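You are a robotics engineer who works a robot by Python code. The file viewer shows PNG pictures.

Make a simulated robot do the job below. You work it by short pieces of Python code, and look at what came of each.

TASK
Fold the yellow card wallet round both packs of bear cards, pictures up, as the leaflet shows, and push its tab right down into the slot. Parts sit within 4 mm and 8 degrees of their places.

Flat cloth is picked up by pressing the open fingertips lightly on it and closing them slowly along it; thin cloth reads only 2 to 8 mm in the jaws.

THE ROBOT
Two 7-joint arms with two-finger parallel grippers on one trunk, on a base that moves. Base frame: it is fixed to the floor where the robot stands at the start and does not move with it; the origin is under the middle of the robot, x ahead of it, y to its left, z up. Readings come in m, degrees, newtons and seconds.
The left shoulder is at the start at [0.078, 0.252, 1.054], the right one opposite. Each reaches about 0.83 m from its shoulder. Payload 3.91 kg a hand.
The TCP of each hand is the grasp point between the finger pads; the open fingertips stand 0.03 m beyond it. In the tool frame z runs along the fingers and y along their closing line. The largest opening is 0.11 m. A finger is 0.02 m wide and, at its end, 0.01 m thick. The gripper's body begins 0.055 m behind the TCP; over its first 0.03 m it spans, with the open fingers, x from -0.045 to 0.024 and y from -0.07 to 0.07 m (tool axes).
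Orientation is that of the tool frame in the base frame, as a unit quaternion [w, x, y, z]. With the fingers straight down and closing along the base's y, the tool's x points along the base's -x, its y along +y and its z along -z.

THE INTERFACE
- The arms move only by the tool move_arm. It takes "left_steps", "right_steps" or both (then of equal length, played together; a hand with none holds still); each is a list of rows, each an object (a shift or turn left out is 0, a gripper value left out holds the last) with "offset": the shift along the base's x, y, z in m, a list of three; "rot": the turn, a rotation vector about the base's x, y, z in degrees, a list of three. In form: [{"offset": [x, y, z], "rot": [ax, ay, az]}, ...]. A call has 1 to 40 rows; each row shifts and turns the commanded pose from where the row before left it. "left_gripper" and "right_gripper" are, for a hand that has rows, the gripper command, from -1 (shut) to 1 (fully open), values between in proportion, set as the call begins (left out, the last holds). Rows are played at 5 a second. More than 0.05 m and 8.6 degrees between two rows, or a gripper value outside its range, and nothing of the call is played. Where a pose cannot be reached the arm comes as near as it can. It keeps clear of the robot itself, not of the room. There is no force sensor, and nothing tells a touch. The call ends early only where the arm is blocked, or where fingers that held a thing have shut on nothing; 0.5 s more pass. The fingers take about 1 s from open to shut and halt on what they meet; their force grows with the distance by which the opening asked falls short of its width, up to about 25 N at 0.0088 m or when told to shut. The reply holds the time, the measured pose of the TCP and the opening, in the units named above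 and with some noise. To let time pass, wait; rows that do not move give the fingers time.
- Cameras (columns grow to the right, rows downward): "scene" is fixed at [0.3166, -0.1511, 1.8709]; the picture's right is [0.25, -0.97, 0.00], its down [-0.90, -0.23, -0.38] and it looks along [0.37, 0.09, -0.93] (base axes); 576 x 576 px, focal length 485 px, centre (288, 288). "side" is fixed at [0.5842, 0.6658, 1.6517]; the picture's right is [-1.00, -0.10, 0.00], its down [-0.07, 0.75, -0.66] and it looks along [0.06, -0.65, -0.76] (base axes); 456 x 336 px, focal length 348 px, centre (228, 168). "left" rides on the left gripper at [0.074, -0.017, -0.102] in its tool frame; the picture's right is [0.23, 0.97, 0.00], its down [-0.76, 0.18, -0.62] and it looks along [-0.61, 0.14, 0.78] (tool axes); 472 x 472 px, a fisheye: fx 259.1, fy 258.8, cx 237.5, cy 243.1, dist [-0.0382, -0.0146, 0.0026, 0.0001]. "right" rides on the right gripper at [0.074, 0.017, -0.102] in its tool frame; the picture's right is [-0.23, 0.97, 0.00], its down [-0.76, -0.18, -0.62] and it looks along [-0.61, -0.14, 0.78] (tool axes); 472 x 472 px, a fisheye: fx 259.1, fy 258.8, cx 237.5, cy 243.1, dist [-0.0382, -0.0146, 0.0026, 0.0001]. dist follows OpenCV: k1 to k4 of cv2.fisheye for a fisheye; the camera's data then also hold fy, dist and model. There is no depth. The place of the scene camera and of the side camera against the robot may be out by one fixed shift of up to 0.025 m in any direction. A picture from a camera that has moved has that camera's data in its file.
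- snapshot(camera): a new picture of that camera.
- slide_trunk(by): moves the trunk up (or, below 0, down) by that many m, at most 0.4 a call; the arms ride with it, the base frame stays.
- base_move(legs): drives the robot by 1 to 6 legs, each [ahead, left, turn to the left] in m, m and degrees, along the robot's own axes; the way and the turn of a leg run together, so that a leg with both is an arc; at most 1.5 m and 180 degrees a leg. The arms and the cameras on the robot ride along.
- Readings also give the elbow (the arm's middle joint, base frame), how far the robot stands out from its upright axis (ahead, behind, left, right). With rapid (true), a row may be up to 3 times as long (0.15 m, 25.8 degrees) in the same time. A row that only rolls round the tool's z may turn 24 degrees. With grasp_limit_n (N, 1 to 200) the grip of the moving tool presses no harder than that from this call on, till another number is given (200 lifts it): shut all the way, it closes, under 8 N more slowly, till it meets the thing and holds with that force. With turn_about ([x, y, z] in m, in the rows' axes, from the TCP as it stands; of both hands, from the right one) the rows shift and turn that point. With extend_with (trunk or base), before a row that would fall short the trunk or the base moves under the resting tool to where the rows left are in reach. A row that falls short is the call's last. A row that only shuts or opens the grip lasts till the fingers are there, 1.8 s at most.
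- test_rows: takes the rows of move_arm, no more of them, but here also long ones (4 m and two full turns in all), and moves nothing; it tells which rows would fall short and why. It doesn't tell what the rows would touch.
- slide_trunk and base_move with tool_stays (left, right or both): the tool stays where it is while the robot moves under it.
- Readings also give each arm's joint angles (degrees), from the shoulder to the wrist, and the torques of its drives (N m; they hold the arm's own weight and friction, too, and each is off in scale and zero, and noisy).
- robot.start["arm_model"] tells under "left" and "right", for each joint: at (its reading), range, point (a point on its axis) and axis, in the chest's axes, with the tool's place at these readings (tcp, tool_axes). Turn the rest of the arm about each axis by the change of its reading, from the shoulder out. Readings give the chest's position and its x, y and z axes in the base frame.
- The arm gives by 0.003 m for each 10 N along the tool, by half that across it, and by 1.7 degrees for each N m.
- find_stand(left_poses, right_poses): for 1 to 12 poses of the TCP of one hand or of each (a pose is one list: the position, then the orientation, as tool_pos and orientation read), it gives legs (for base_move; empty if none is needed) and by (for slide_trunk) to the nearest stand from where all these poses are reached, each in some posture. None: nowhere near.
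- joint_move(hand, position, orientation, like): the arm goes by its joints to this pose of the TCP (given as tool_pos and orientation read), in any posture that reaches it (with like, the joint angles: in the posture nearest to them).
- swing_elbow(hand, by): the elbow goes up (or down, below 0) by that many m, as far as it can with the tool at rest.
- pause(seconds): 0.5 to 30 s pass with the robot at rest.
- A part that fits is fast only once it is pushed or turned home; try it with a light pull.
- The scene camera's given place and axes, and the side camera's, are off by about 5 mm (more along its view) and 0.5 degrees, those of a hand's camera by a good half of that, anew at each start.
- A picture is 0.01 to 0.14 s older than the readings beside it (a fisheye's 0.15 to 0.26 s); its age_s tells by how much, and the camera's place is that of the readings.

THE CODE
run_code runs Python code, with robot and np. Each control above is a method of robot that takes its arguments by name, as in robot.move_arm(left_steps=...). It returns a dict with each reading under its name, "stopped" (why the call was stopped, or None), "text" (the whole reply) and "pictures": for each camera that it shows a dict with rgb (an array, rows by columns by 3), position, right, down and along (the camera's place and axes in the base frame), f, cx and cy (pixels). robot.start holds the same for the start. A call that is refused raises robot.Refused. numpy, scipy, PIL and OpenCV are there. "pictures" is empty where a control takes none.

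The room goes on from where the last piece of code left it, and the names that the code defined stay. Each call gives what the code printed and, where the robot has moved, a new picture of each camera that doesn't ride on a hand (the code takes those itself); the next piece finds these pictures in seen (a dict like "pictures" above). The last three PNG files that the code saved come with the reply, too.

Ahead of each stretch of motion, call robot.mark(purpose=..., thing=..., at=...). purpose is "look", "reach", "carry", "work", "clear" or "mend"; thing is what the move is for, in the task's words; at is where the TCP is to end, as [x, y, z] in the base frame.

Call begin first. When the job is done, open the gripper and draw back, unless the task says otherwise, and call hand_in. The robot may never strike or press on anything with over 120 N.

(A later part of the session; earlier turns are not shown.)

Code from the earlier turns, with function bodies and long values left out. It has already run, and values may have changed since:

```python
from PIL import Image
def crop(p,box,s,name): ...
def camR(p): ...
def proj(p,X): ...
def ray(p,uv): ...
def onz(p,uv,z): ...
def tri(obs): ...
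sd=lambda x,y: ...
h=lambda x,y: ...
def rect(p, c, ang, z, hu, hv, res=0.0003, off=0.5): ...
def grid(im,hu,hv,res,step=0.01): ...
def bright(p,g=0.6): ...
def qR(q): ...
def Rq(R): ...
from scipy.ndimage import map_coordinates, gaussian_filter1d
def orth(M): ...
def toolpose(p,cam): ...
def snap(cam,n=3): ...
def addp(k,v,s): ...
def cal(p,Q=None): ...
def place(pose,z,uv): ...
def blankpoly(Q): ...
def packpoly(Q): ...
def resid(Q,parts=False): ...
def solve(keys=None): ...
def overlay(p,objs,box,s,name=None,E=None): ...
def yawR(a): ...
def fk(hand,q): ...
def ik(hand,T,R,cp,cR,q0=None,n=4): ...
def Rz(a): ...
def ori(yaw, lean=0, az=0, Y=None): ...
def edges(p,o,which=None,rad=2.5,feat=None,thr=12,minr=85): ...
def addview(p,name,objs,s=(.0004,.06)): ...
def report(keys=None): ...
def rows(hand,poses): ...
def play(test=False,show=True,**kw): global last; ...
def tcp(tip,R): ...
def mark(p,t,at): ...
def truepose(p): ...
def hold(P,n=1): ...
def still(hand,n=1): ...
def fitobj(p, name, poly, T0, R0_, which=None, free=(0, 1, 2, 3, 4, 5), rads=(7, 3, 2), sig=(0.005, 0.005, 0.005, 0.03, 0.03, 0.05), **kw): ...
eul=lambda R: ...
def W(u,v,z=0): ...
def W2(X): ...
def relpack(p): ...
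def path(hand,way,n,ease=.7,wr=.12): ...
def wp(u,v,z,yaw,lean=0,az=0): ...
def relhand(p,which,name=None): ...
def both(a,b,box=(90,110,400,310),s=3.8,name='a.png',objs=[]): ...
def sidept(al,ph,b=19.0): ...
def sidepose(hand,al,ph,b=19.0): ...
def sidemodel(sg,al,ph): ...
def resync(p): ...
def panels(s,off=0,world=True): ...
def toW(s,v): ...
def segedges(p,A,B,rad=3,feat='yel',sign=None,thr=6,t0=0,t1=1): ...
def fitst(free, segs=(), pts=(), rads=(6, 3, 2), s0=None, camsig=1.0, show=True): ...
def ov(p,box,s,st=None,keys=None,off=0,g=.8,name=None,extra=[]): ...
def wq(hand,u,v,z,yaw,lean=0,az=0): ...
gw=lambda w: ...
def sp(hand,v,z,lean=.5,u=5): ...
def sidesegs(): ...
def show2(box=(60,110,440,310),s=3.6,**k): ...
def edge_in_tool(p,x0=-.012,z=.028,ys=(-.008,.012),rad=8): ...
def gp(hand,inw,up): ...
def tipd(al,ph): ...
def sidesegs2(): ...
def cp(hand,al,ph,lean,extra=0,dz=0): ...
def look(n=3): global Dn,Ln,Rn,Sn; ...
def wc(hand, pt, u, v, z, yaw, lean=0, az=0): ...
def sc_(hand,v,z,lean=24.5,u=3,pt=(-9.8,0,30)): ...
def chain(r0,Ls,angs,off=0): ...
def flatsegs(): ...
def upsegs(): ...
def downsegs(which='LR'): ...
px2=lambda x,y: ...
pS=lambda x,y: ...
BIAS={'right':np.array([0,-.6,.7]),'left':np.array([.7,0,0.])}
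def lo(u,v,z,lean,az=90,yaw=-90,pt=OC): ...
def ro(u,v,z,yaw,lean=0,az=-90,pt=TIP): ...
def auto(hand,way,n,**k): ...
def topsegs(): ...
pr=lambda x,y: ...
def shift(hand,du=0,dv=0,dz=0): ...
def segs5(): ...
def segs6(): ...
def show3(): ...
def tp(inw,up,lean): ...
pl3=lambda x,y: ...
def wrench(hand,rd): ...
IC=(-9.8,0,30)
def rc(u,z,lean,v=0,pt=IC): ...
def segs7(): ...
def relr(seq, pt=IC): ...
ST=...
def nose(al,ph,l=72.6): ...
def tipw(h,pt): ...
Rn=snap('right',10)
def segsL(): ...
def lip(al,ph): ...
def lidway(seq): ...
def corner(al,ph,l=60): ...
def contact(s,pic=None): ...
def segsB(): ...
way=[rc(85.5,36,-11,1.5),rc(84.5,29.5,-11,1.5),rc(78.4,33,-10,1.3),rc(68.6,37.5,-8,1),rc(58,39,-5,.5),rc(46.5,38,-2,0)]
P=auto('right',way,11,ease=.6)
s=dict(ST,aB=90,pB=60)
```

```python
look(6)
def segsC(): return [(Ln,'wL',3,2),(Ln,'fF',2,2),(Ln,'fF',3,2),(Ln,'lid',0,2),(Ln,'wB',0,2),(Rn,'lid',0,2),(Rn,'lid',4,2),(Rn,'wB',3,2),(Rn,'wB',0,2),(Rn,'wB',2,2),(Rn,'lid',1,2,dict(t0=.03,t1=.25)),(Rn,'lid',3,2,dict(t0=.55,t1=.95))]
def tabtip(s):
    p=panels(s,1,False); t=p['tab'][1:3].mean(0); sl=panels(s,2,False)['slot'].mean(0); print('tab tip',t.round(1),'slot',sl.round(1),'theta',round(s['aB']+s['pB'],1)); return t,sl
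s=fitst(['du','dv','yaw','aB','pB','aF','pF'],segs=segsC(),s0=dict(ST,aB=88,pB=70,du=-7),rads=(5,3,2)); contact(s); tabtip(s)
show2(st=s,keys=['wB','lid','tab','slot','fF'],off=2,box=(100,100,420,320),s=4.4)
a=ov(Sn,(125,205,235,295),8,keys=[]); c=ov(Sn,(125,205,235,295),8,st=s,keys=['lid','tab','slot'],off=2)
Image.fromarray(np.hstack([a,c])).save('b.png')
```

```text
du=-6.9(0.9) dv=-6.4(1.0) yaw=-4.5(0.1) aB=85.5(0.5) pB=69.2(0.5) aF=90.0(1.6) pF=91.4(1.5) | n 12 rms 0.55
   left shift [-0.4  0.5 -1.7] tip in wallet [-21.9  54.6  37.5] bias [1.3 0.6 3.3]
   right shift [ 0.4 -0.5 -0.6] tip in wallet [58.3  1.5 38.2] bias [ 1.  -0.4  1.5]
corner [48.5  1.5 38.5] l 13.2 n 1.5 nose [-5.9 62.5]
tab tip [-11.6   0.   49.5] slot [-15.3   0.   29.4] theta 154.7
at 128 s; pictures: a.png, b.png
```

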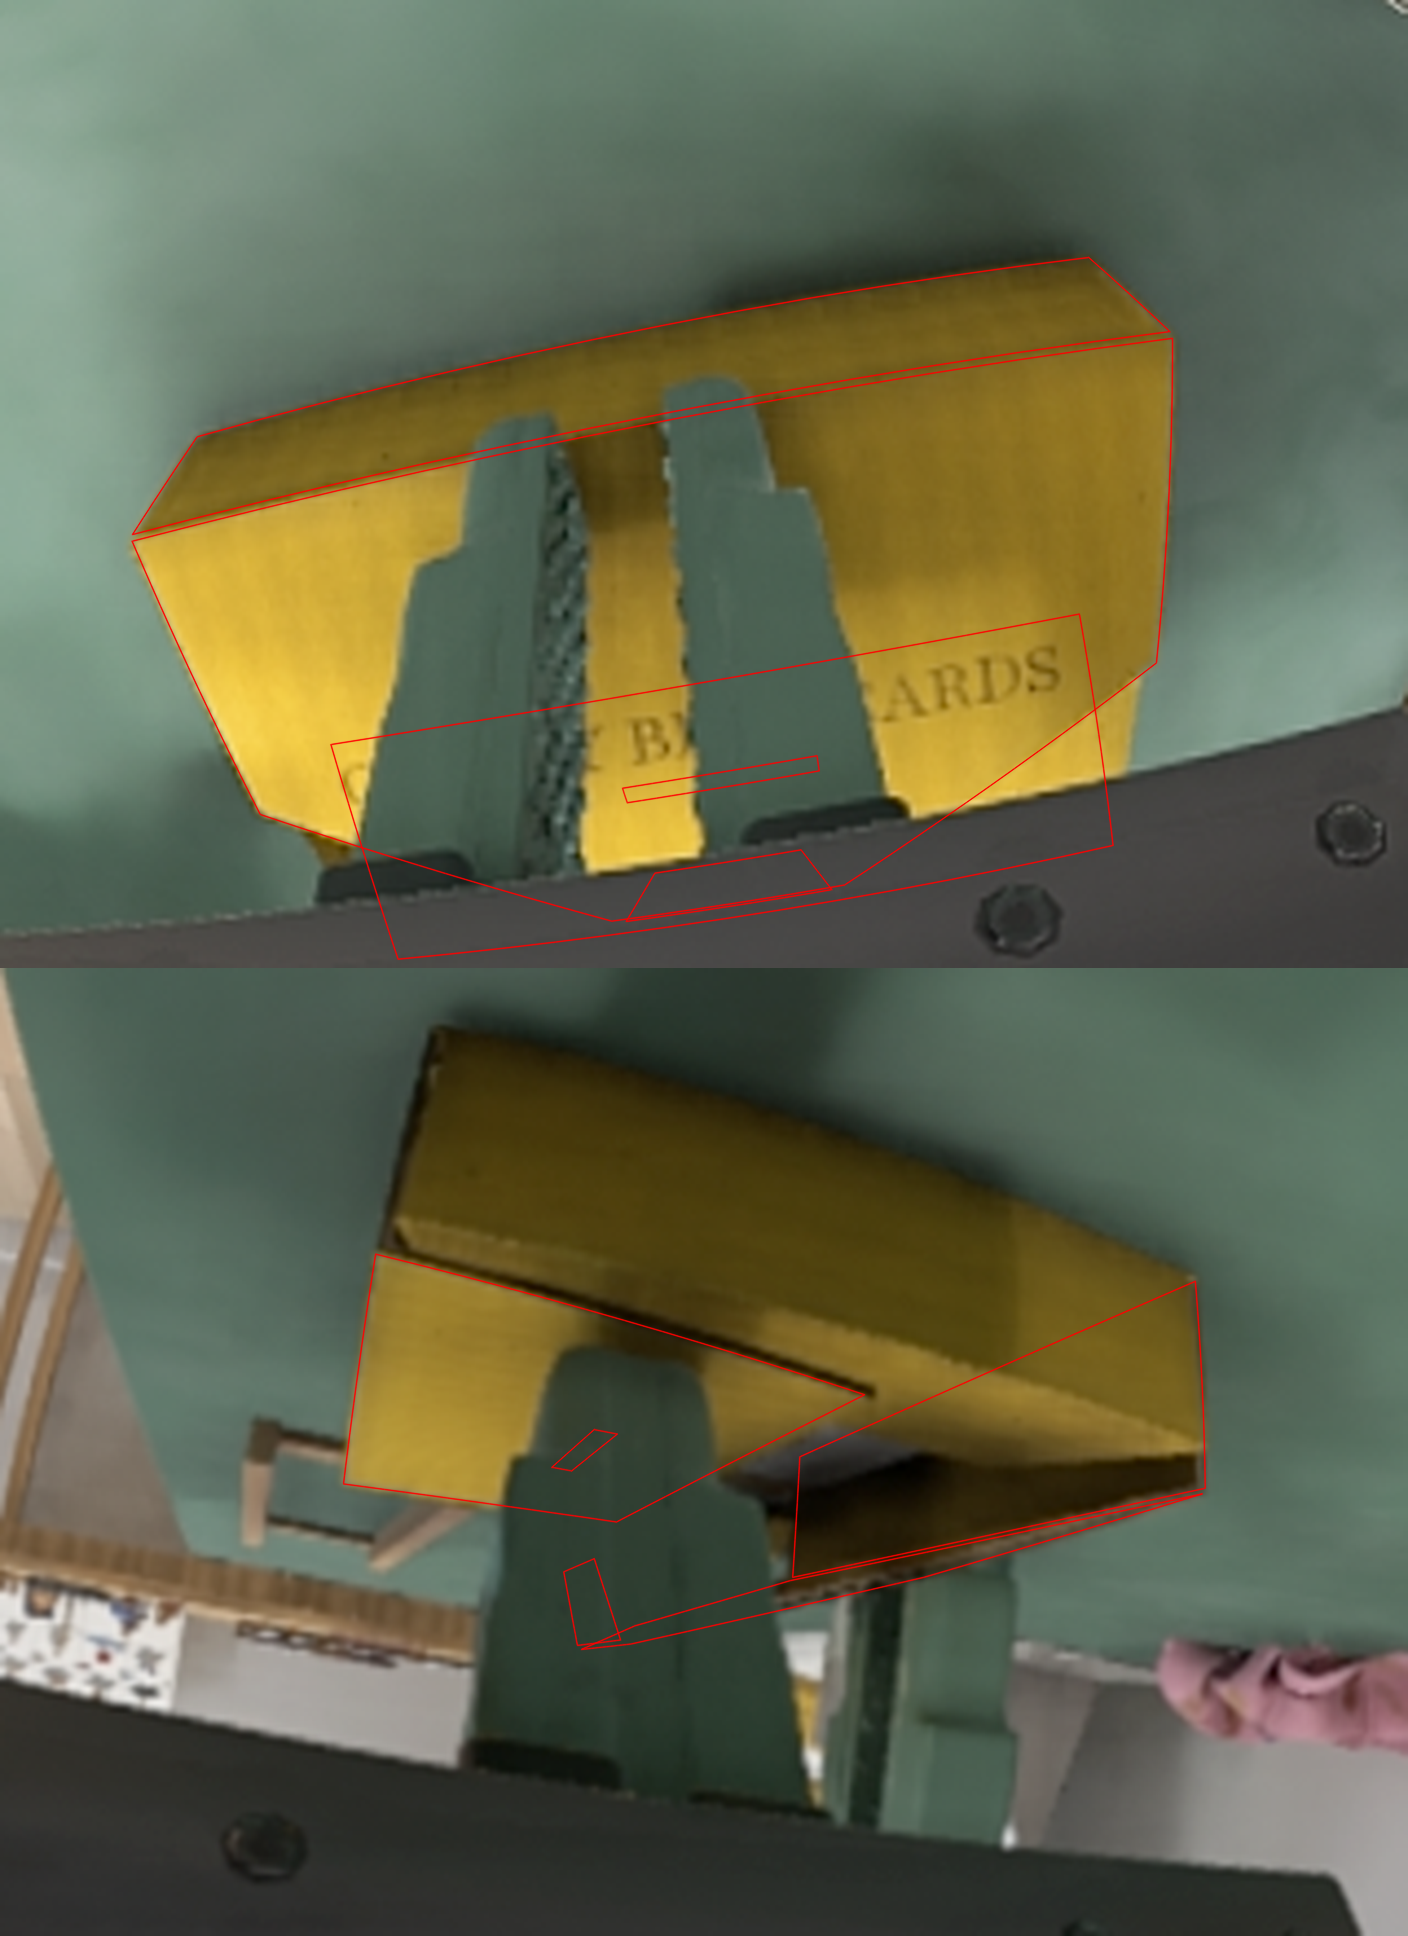

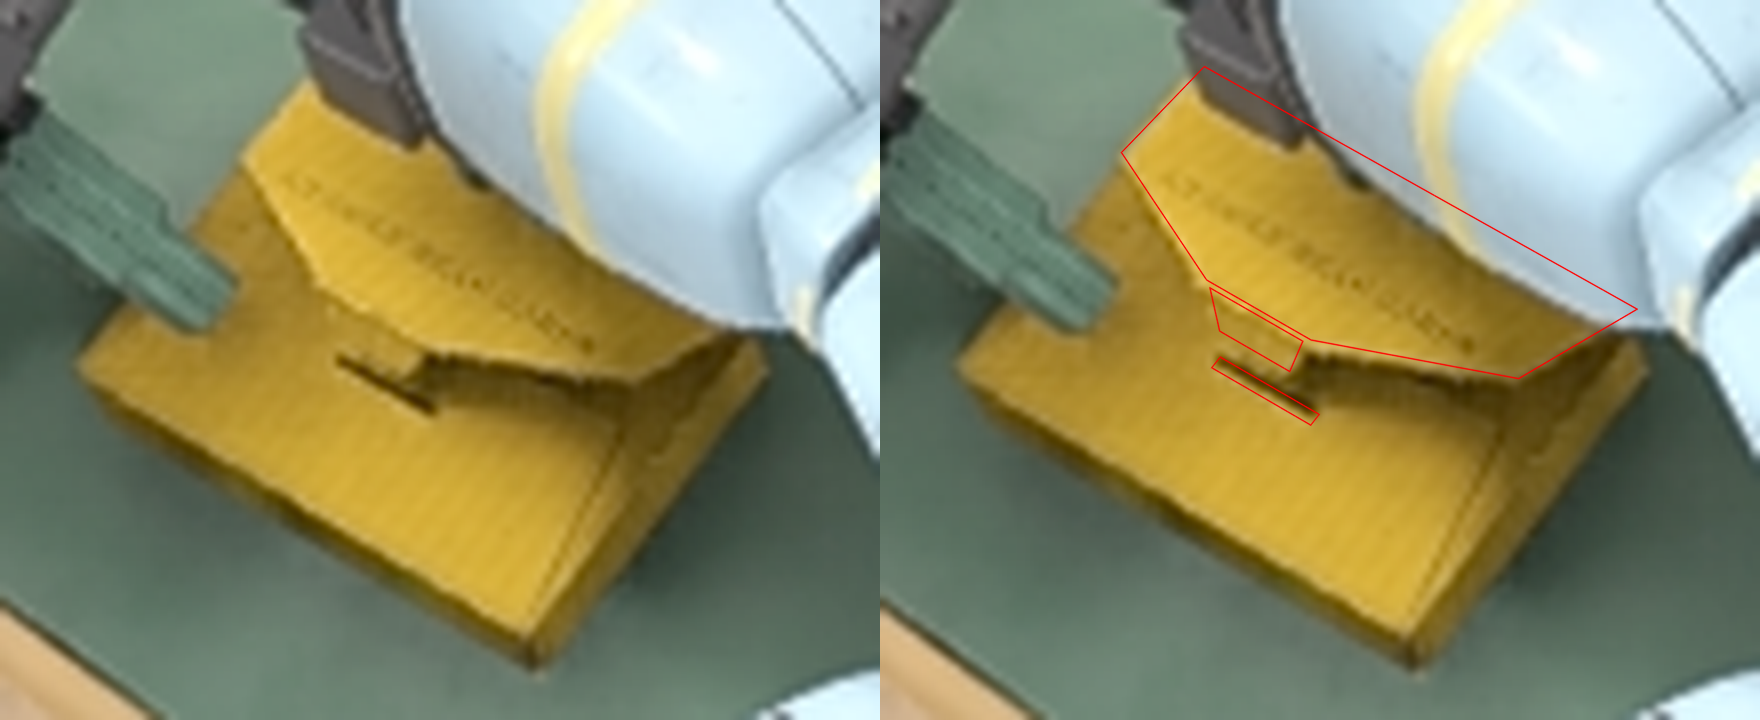

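```python
ST.update({k:s[k] for k in('du','dv','yaw','aB','pB')})
P=path('right',relr([(-2,0,-2,2)]),3,ease=.5)
mark('work','tab',P[-1][0])
play(right=hold(P,1))
def check(s0,rads=(5,3,2),segs=None):
    look(6)
    s=fitst(['du','dv','yaw','aB','pB','aF','pF'],segs=(segs or segsC)(),s0=s0,rads=rads); contact(s); tabtip(s)
    show2(st=s,keys=['wB','lid','tab','slot','fF'],off=2,box=(100,100,420,320),s=4.4)
    a=ov(Sn,(135,220,205,280),13,keys=[]); c=ov(Sn,(135,220,205,280),13,st=s,keys=['lid','tab','slot'],off=2)
    Image.fromarray(np.hstack([a,c])).save('b.png'); return s
s=check(dict(ST,aB=87,pB=76))
```

```text
t 128.8 stopped None ["right joints allow a turn about the tool's z of: [90.0, -240.0]"]
  right cmd [0.7879 0.1998 0.8874] read [0.7867 0.2003 0.8879] w 0.0129 q [129.8, 27.4, -95.1, 100.9, -84.1, 87.0, 76.2] tq [16.95, 0.28, 5.63, 0.04, -0.22, 0.23, 0.03]
du=-8.7(0.8) dv=-5.3(1.4) yaw=-4.5(0.1) aB=88.6(0.7) pB=70.1(0.8) aF=92.8(1.6) pF=90.5(1.5) | n 11 rms 0.85
   left shift [ 0.   1.1 -0.7] tip in wallet [-20.4  53.1  36.5] bias [ 0.7 -0.1  2.3]
   right shift [-0.  -1.1 -0.8] tip in wallet [55.5  1.7 38.2] bias [-1.6  0.9  3.2]
corner [45.7  1.6 38.2] l 13.8 n 1.7 nose [-9.6 58. ]
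tab tip [-14.4   0.   44.6] slot [-13.8   0.   28. ] theta 158.7
at 129 s; pictures: scene, side, a.png, b.png
```

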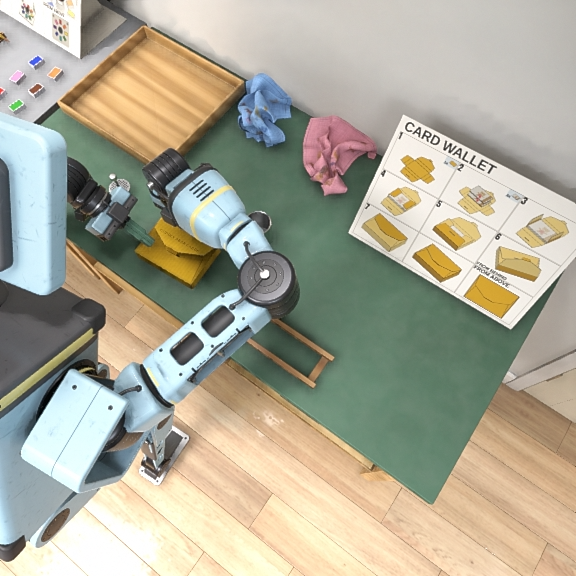

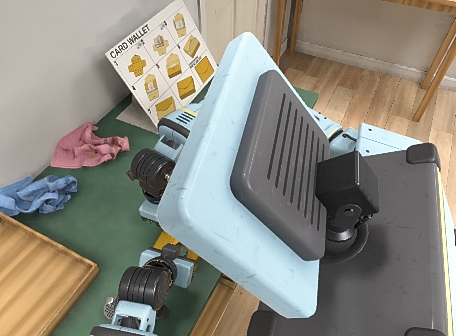

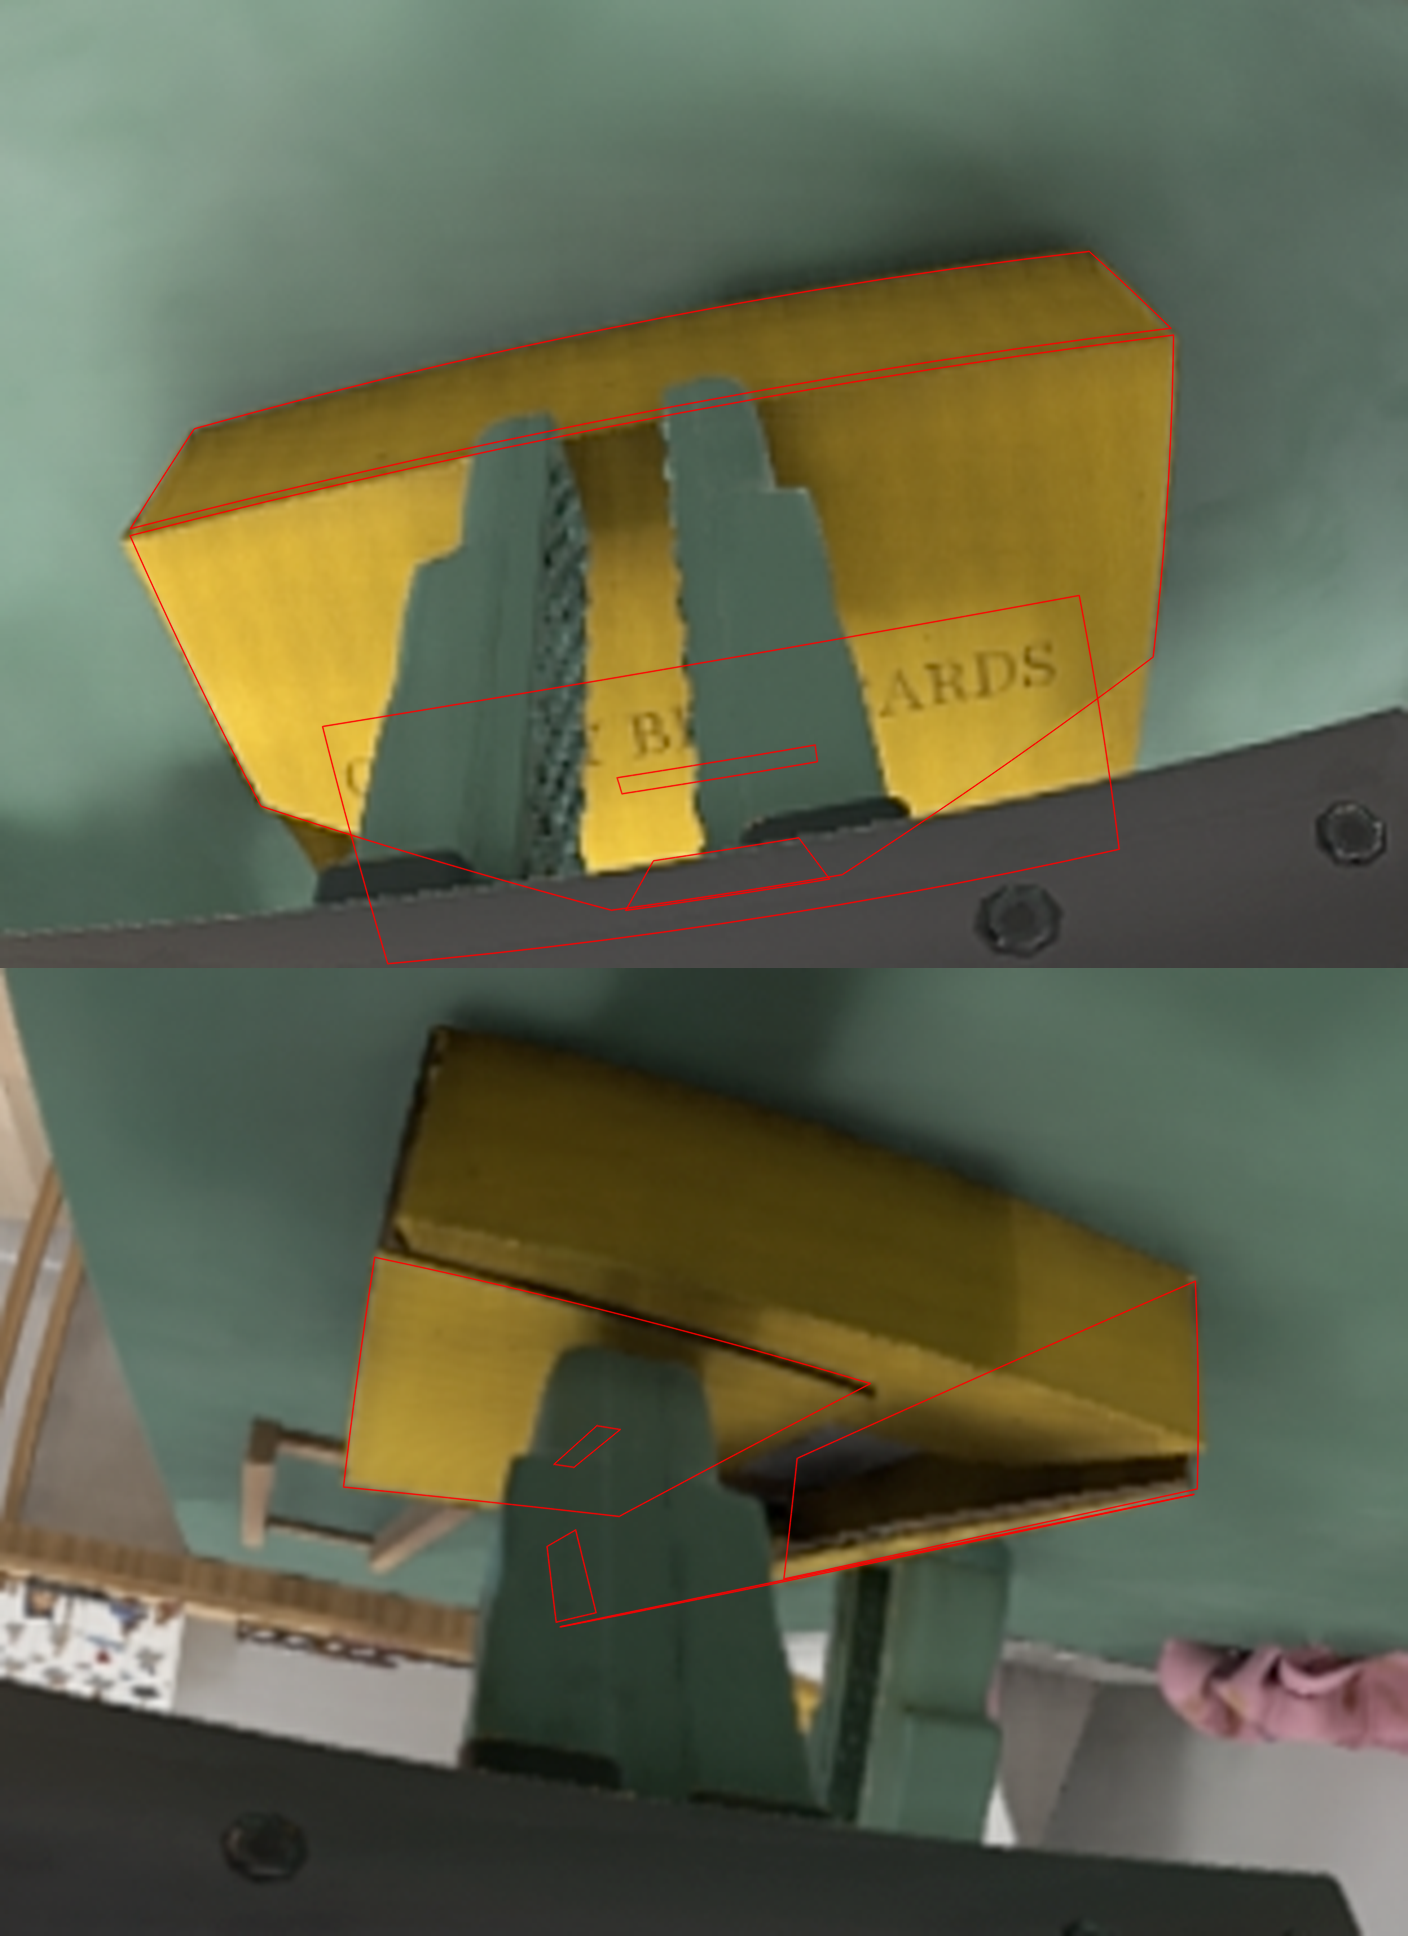

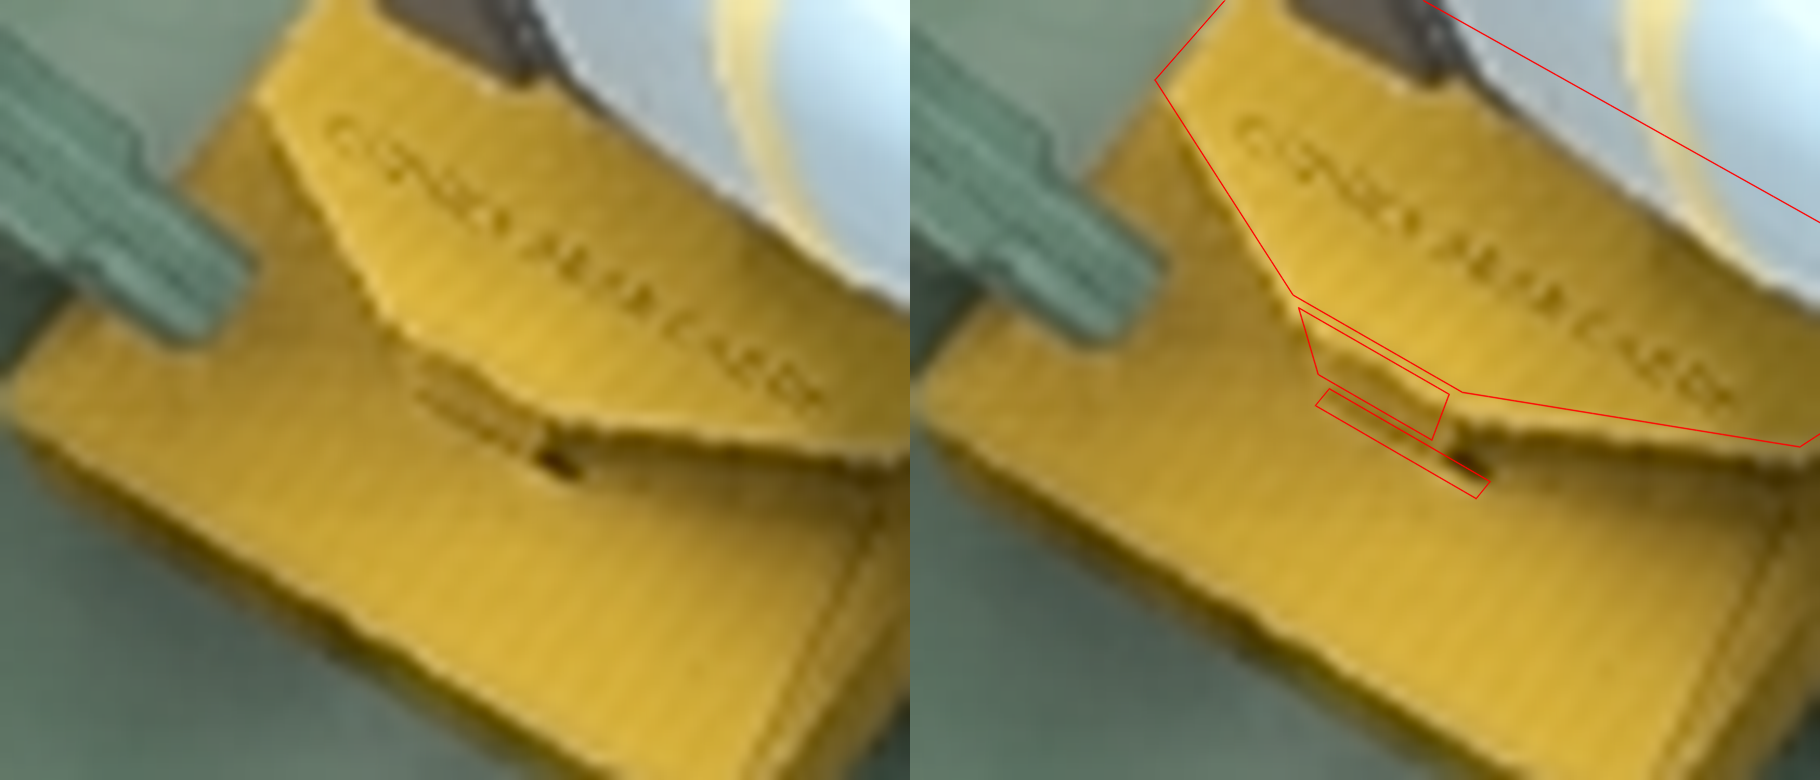

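```python
Ln=snap('left',12)
def br(p,g=.75,k=330):
    q=dict(p); q['rgb']=np.clip((p['rgb'].astype(float)/255)**g*k,0,255).astype(p['rgb'].dtype); return q
s1=dict(ST,aB=88,pB=74.5,aF=91,pF=90.6,du=-7.3)
a=ov(br(Ln),(255,185,385,250),14,keys=[]); b=ov(br(Ln),(255,185,385,250),14,st=s1,keys=['lid','wB','fF','wL'],off=2)
Image.fromarray(np.vstack([a,b])).save('a.png')
a=ov(br(Ln),(170,105,230,185),14,keys=[]); b=ov(br(Ln),(170,105,230,185),14,st=s1,keys=['wF','fF','wL'],off=2)
Image.fromarray(np.hstack([a,b])).save('b.png')
```

```text
at 129 s; pictures: a.png, b.png
```

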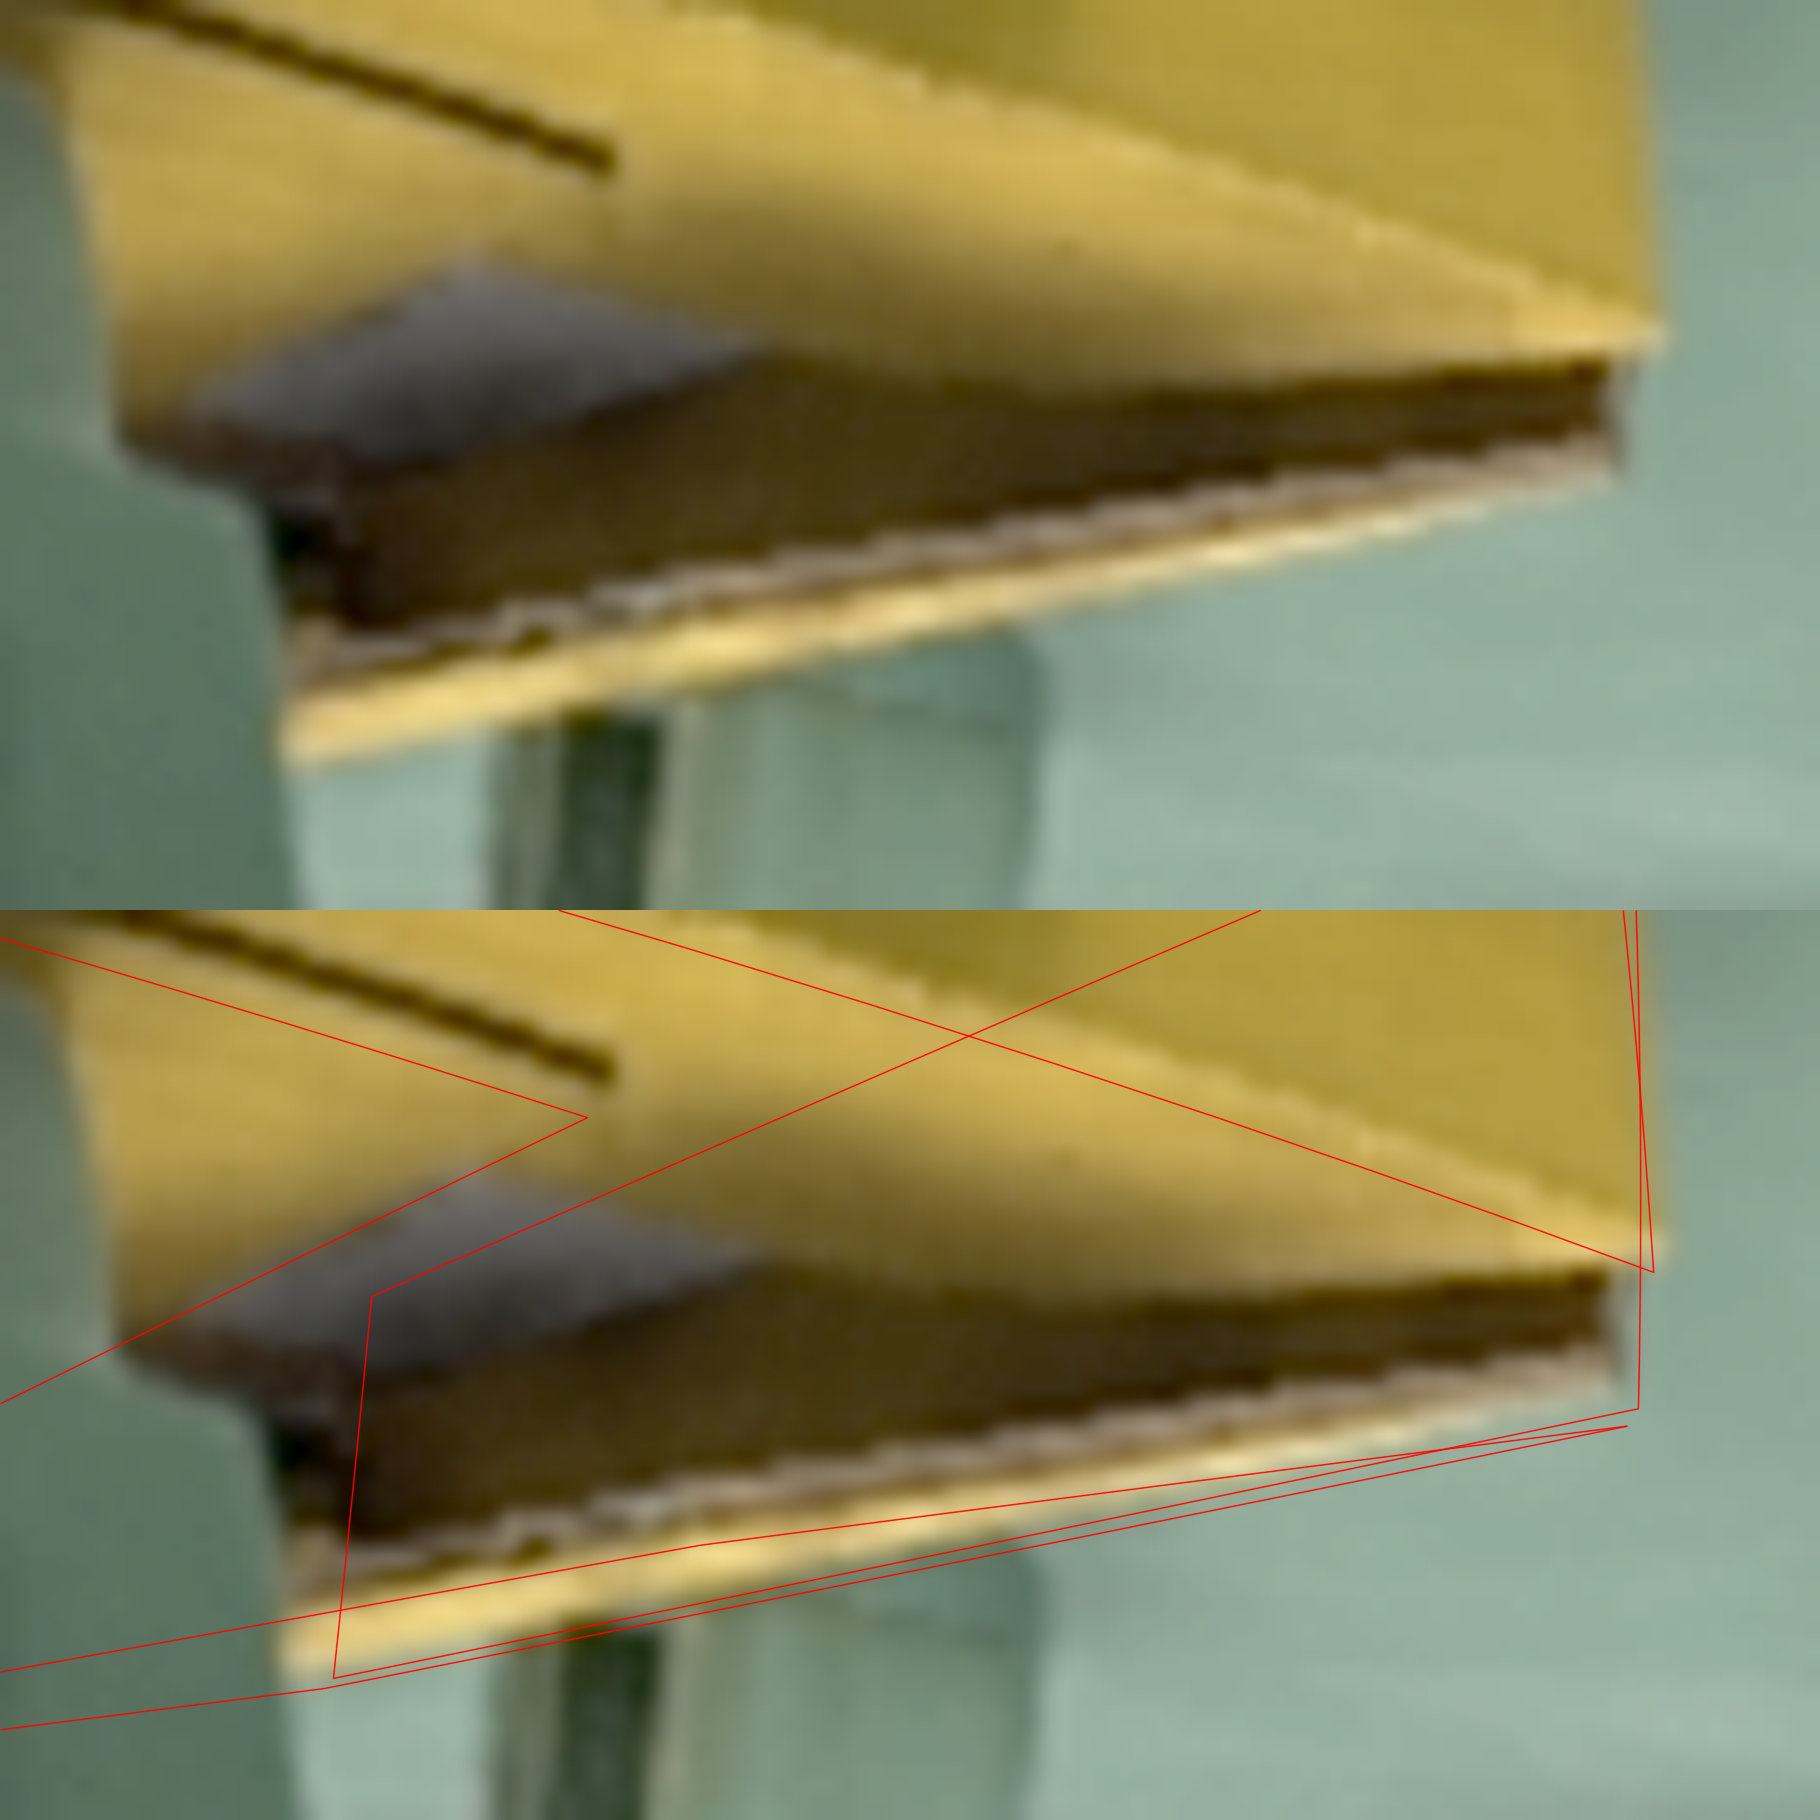

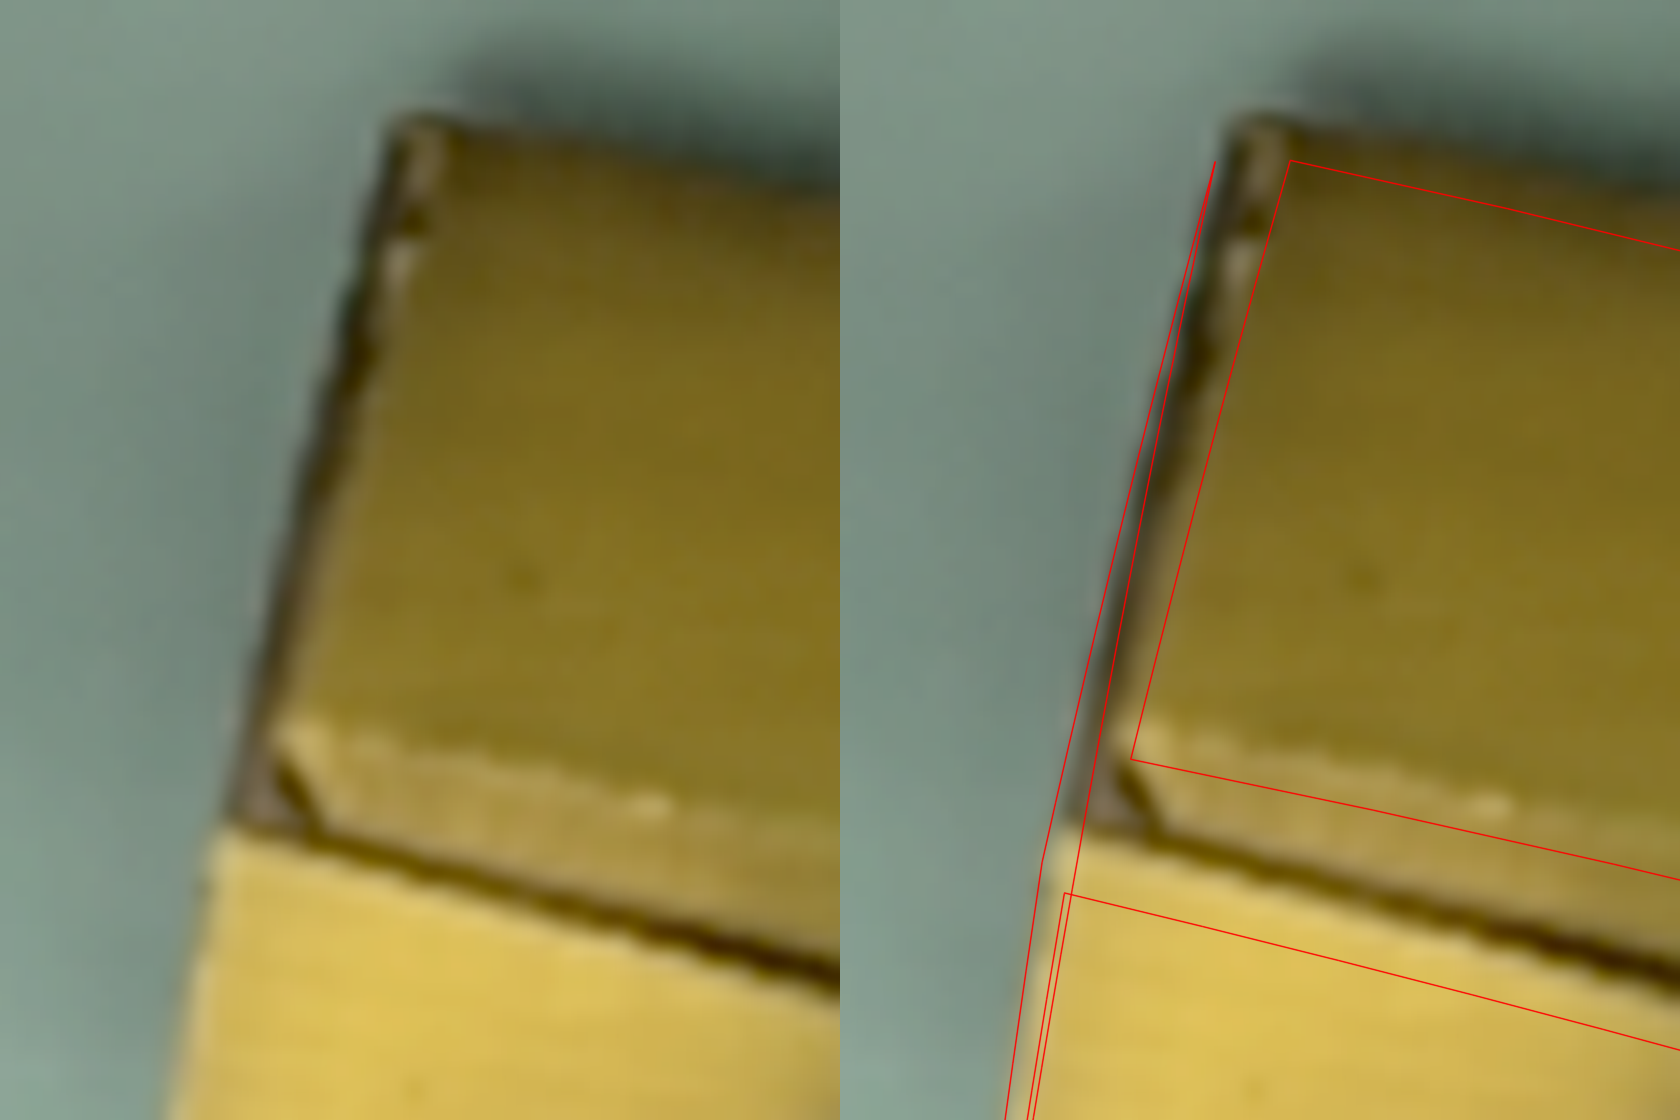

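```python
A_=lambda x,y:np.array([255+x/14,185+y/14]); B_=lambda x,y:np.array([170+x/14,105+y/14])
pts=[(Ln,'fF',2,1,A_(615,160)),(Ln,'lid',0,1,A_(1612,450)),(Ln,'wL',2,2,A_(1665,328)),(Ln,'wF',3,1,B_(408,135)),(Ln,'fF',3,1,B_(248,812)),(Ln,'wL',1,2,B_(278,722)),(Ln,'lid',1,1,A_(690,585))]
segs=[(Ln,'wL',3,2),(Ln,'wL',2,2),(Ln,'fF',2,2),(Ln,'wF',1,2),(Ln,'lid',5,2,dict(t0=.1,t1=.8))]
s1=fitst(['du','dv','yaw','aB','pB','aF','pF','aL'],pts=pts,s0=dict(s1,dv=-5),camsig=1.5); tabtip(s1)
s2=fitst(['du','dv','yaw','aB','pB','aF','pF','aL'],segs=segs,pts=pts,s0=s1,rads=(3,2),camsig=1.5); tabtip(s2)
a=ov(br(Ln),(255,185,385,250),14,st=s2,keys=['lid','wB','fF','wL'],off=1)
b=ov(br(Ln),(170,105,300,185),14,st=s2,keys=['wF','fF','wL'],off=1)
Image.fromarray(np.vstack([a,b])).save('a.png')
s3=fitst(['du','dv','yaw','aB','pB'],segs=segsC()[5:],s0=s2,rads=(4,3,2),camsig=1.5); tabtip(s3); contact(s3)
```

```text
du=-6.9(1.6) dv=-5.3(1.7) yaw=-4.0(0.5) aB=90.3(1.1) pB=71.1(1.4) aF=92.2(0.7) pF=88.9(0.8) aL=83.4(1.3) | n 0 rms 0.58
   left shift [ 0.  -0.  -1.5] tip in wallet [-21.9  54.2  37.2] bias [0.7 1.1 3.1]
tab tip [-16.    0.   41.2] slot [-14.1   0.   29.5] theta 161.4
du=-7.5(1.5) dv=-4.9(1.5) yaw=-4.5(0.1) aB=90.0(0.7) pB=71.7(1.0) aF=92.2(0.6) pF=89.3(0.6) aL=83.3(0.8) | n 5 rms 0.63
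   left shift [-0.   0.  -1.2] tip in wallet [-21.7  53.6  37. ] bias [0.7 1.1 2.8]
tab tip [-15.9   0.   40.7] slot [-14.1   0.   29.3] theta 161.8
du=-8.2(1.5) dv=-6.5(1.5) yaw=-4.2(0.1) aB=90.2(0.6) pB=71.6(0.6) | n 6 rms 0.21
   right shift [-0.  -0.   0.5] tip in wallet [55.   1.4 36.8] bias [-1.6 -0.2  1.8]
tab tip [-16.    0.   40.7] slot [-14.1   0.   29.3] theta 161.8
corner [45.2  1.4 36.8] l 13.0 n 1.2 nose [-11.9  54.3]
at 129 s; pictures: none, as the robot has not moved
```

```python
ST.update({k:s2[k] for k in('du','dv','yaw','aB','pB','aF','pF','aL')}); ST['aF']=92.;ST['pF']=89.5
Lref=Ln
def hingex(p):
    im=p['flt']; F=im[...,1]; out=[]
    for y in (212,213,214,215):
        g=gaussian_filter1d(np.interp(np.arange(362,378,.05),np.arange(472),F[y]),10,order=1); out.append(362+.05*g.argmax()+.5)
    o2=[]
    for y in (190,194,198,202):
        g=gaussian_filter1d(np.interp(np.arange(362,380,.05),np.arange(472),im[y,:,2]),10,order=1); o2.append(362+.05*g.argmax()+.5)
    o3=[]
    for y in (170,174,178,182):
        g=gaussian_filter1d(np.interp(np.arange(176,194,.05),np.arange(472),im[y,:,0]-im[y,:,2]),10,order=1); o3.append(176+.05*g.argmax()+.5)
    return np.round([np.mean(out),np.mean(o2),np.mean(o3)],2)
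print('ref',hingex(Lref))
P=path('right',relr([(1.2,0,-1.3,0)]),2,ease=.3)
mark('work','tab',P[-1][0])
play(right=hold(P,1))
def check2(s0):
    look(8); print('hinge/wall/front px',hingex(Ln),'change',hingex(Ln)-hingex(Lref))
    s=fitst(['du','dv','yaw','aB','pB'],segs=segsC()[5:],s0=s0,rads=(4,3,2),camsig=1.5); tabtip(s); contact(s)
    a=ov(br(Ln),(170,150,390,260),8.2,keys=[])
    b=ov(Sn,(135,220,205,280),13,keys=[]); c=ov(Rn,(120,130,390,310),3.3,st=s,keys=['lid','wB'],off=2)
    out=np.zeros((a.shape[0]+b.shape[0],1820,3),np.uint8); out[:a.shape[0],:a.shape[1]]=a; out[a.shape[0]:,:910]=b; out[a.shape[0]:a.shape[0]+c.shape[0],910:910+c.shape[1]]=c
    Image.fromarray(out).save('chk.png'); return s
s=check2(dict(s3,aB=87,pB=80))
```

```text
ref [370.38 372.84 183.75]
t 129.6 stopped None ["right joints allow a turn about the tool's z of: [120.0, -240.0]"]
  right cmd [0.7891 0.1995 0.8861] read [0.7877 0.2005 0.8877] w 0.0129 q [129.7, 27.3, -95.1, 100.6, -84.1, 87.0, 75.9] tq [15.79, -0.58, 5.57, -0.29, -0.2, 0.17, -0.01]
hinge/wall/front px [369.92 372.82 183.9 ] change [-0.46 -0.02  0.15]
du=-6.5(1.5) dv=-6.6(1.5) yaw=-4.5(0.1) aB=89.4(0.7) pB=75.6(0.7) | n 6 rms 0.5
   right shift [ 0.  -0.   0.7] tip in wallet [55.1  1.4 35.9] bias [-0.9 -0.6  2.2]
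tab tip [-15.9   0.   36.7] slot [-14.1   0.   29.3] theta 164.9
corner [45.3  1.3 35.9] l 12.9 n 1.0 nose [-12.5  50.5]
at 130 s; pictures: scene, side, chk.png
```

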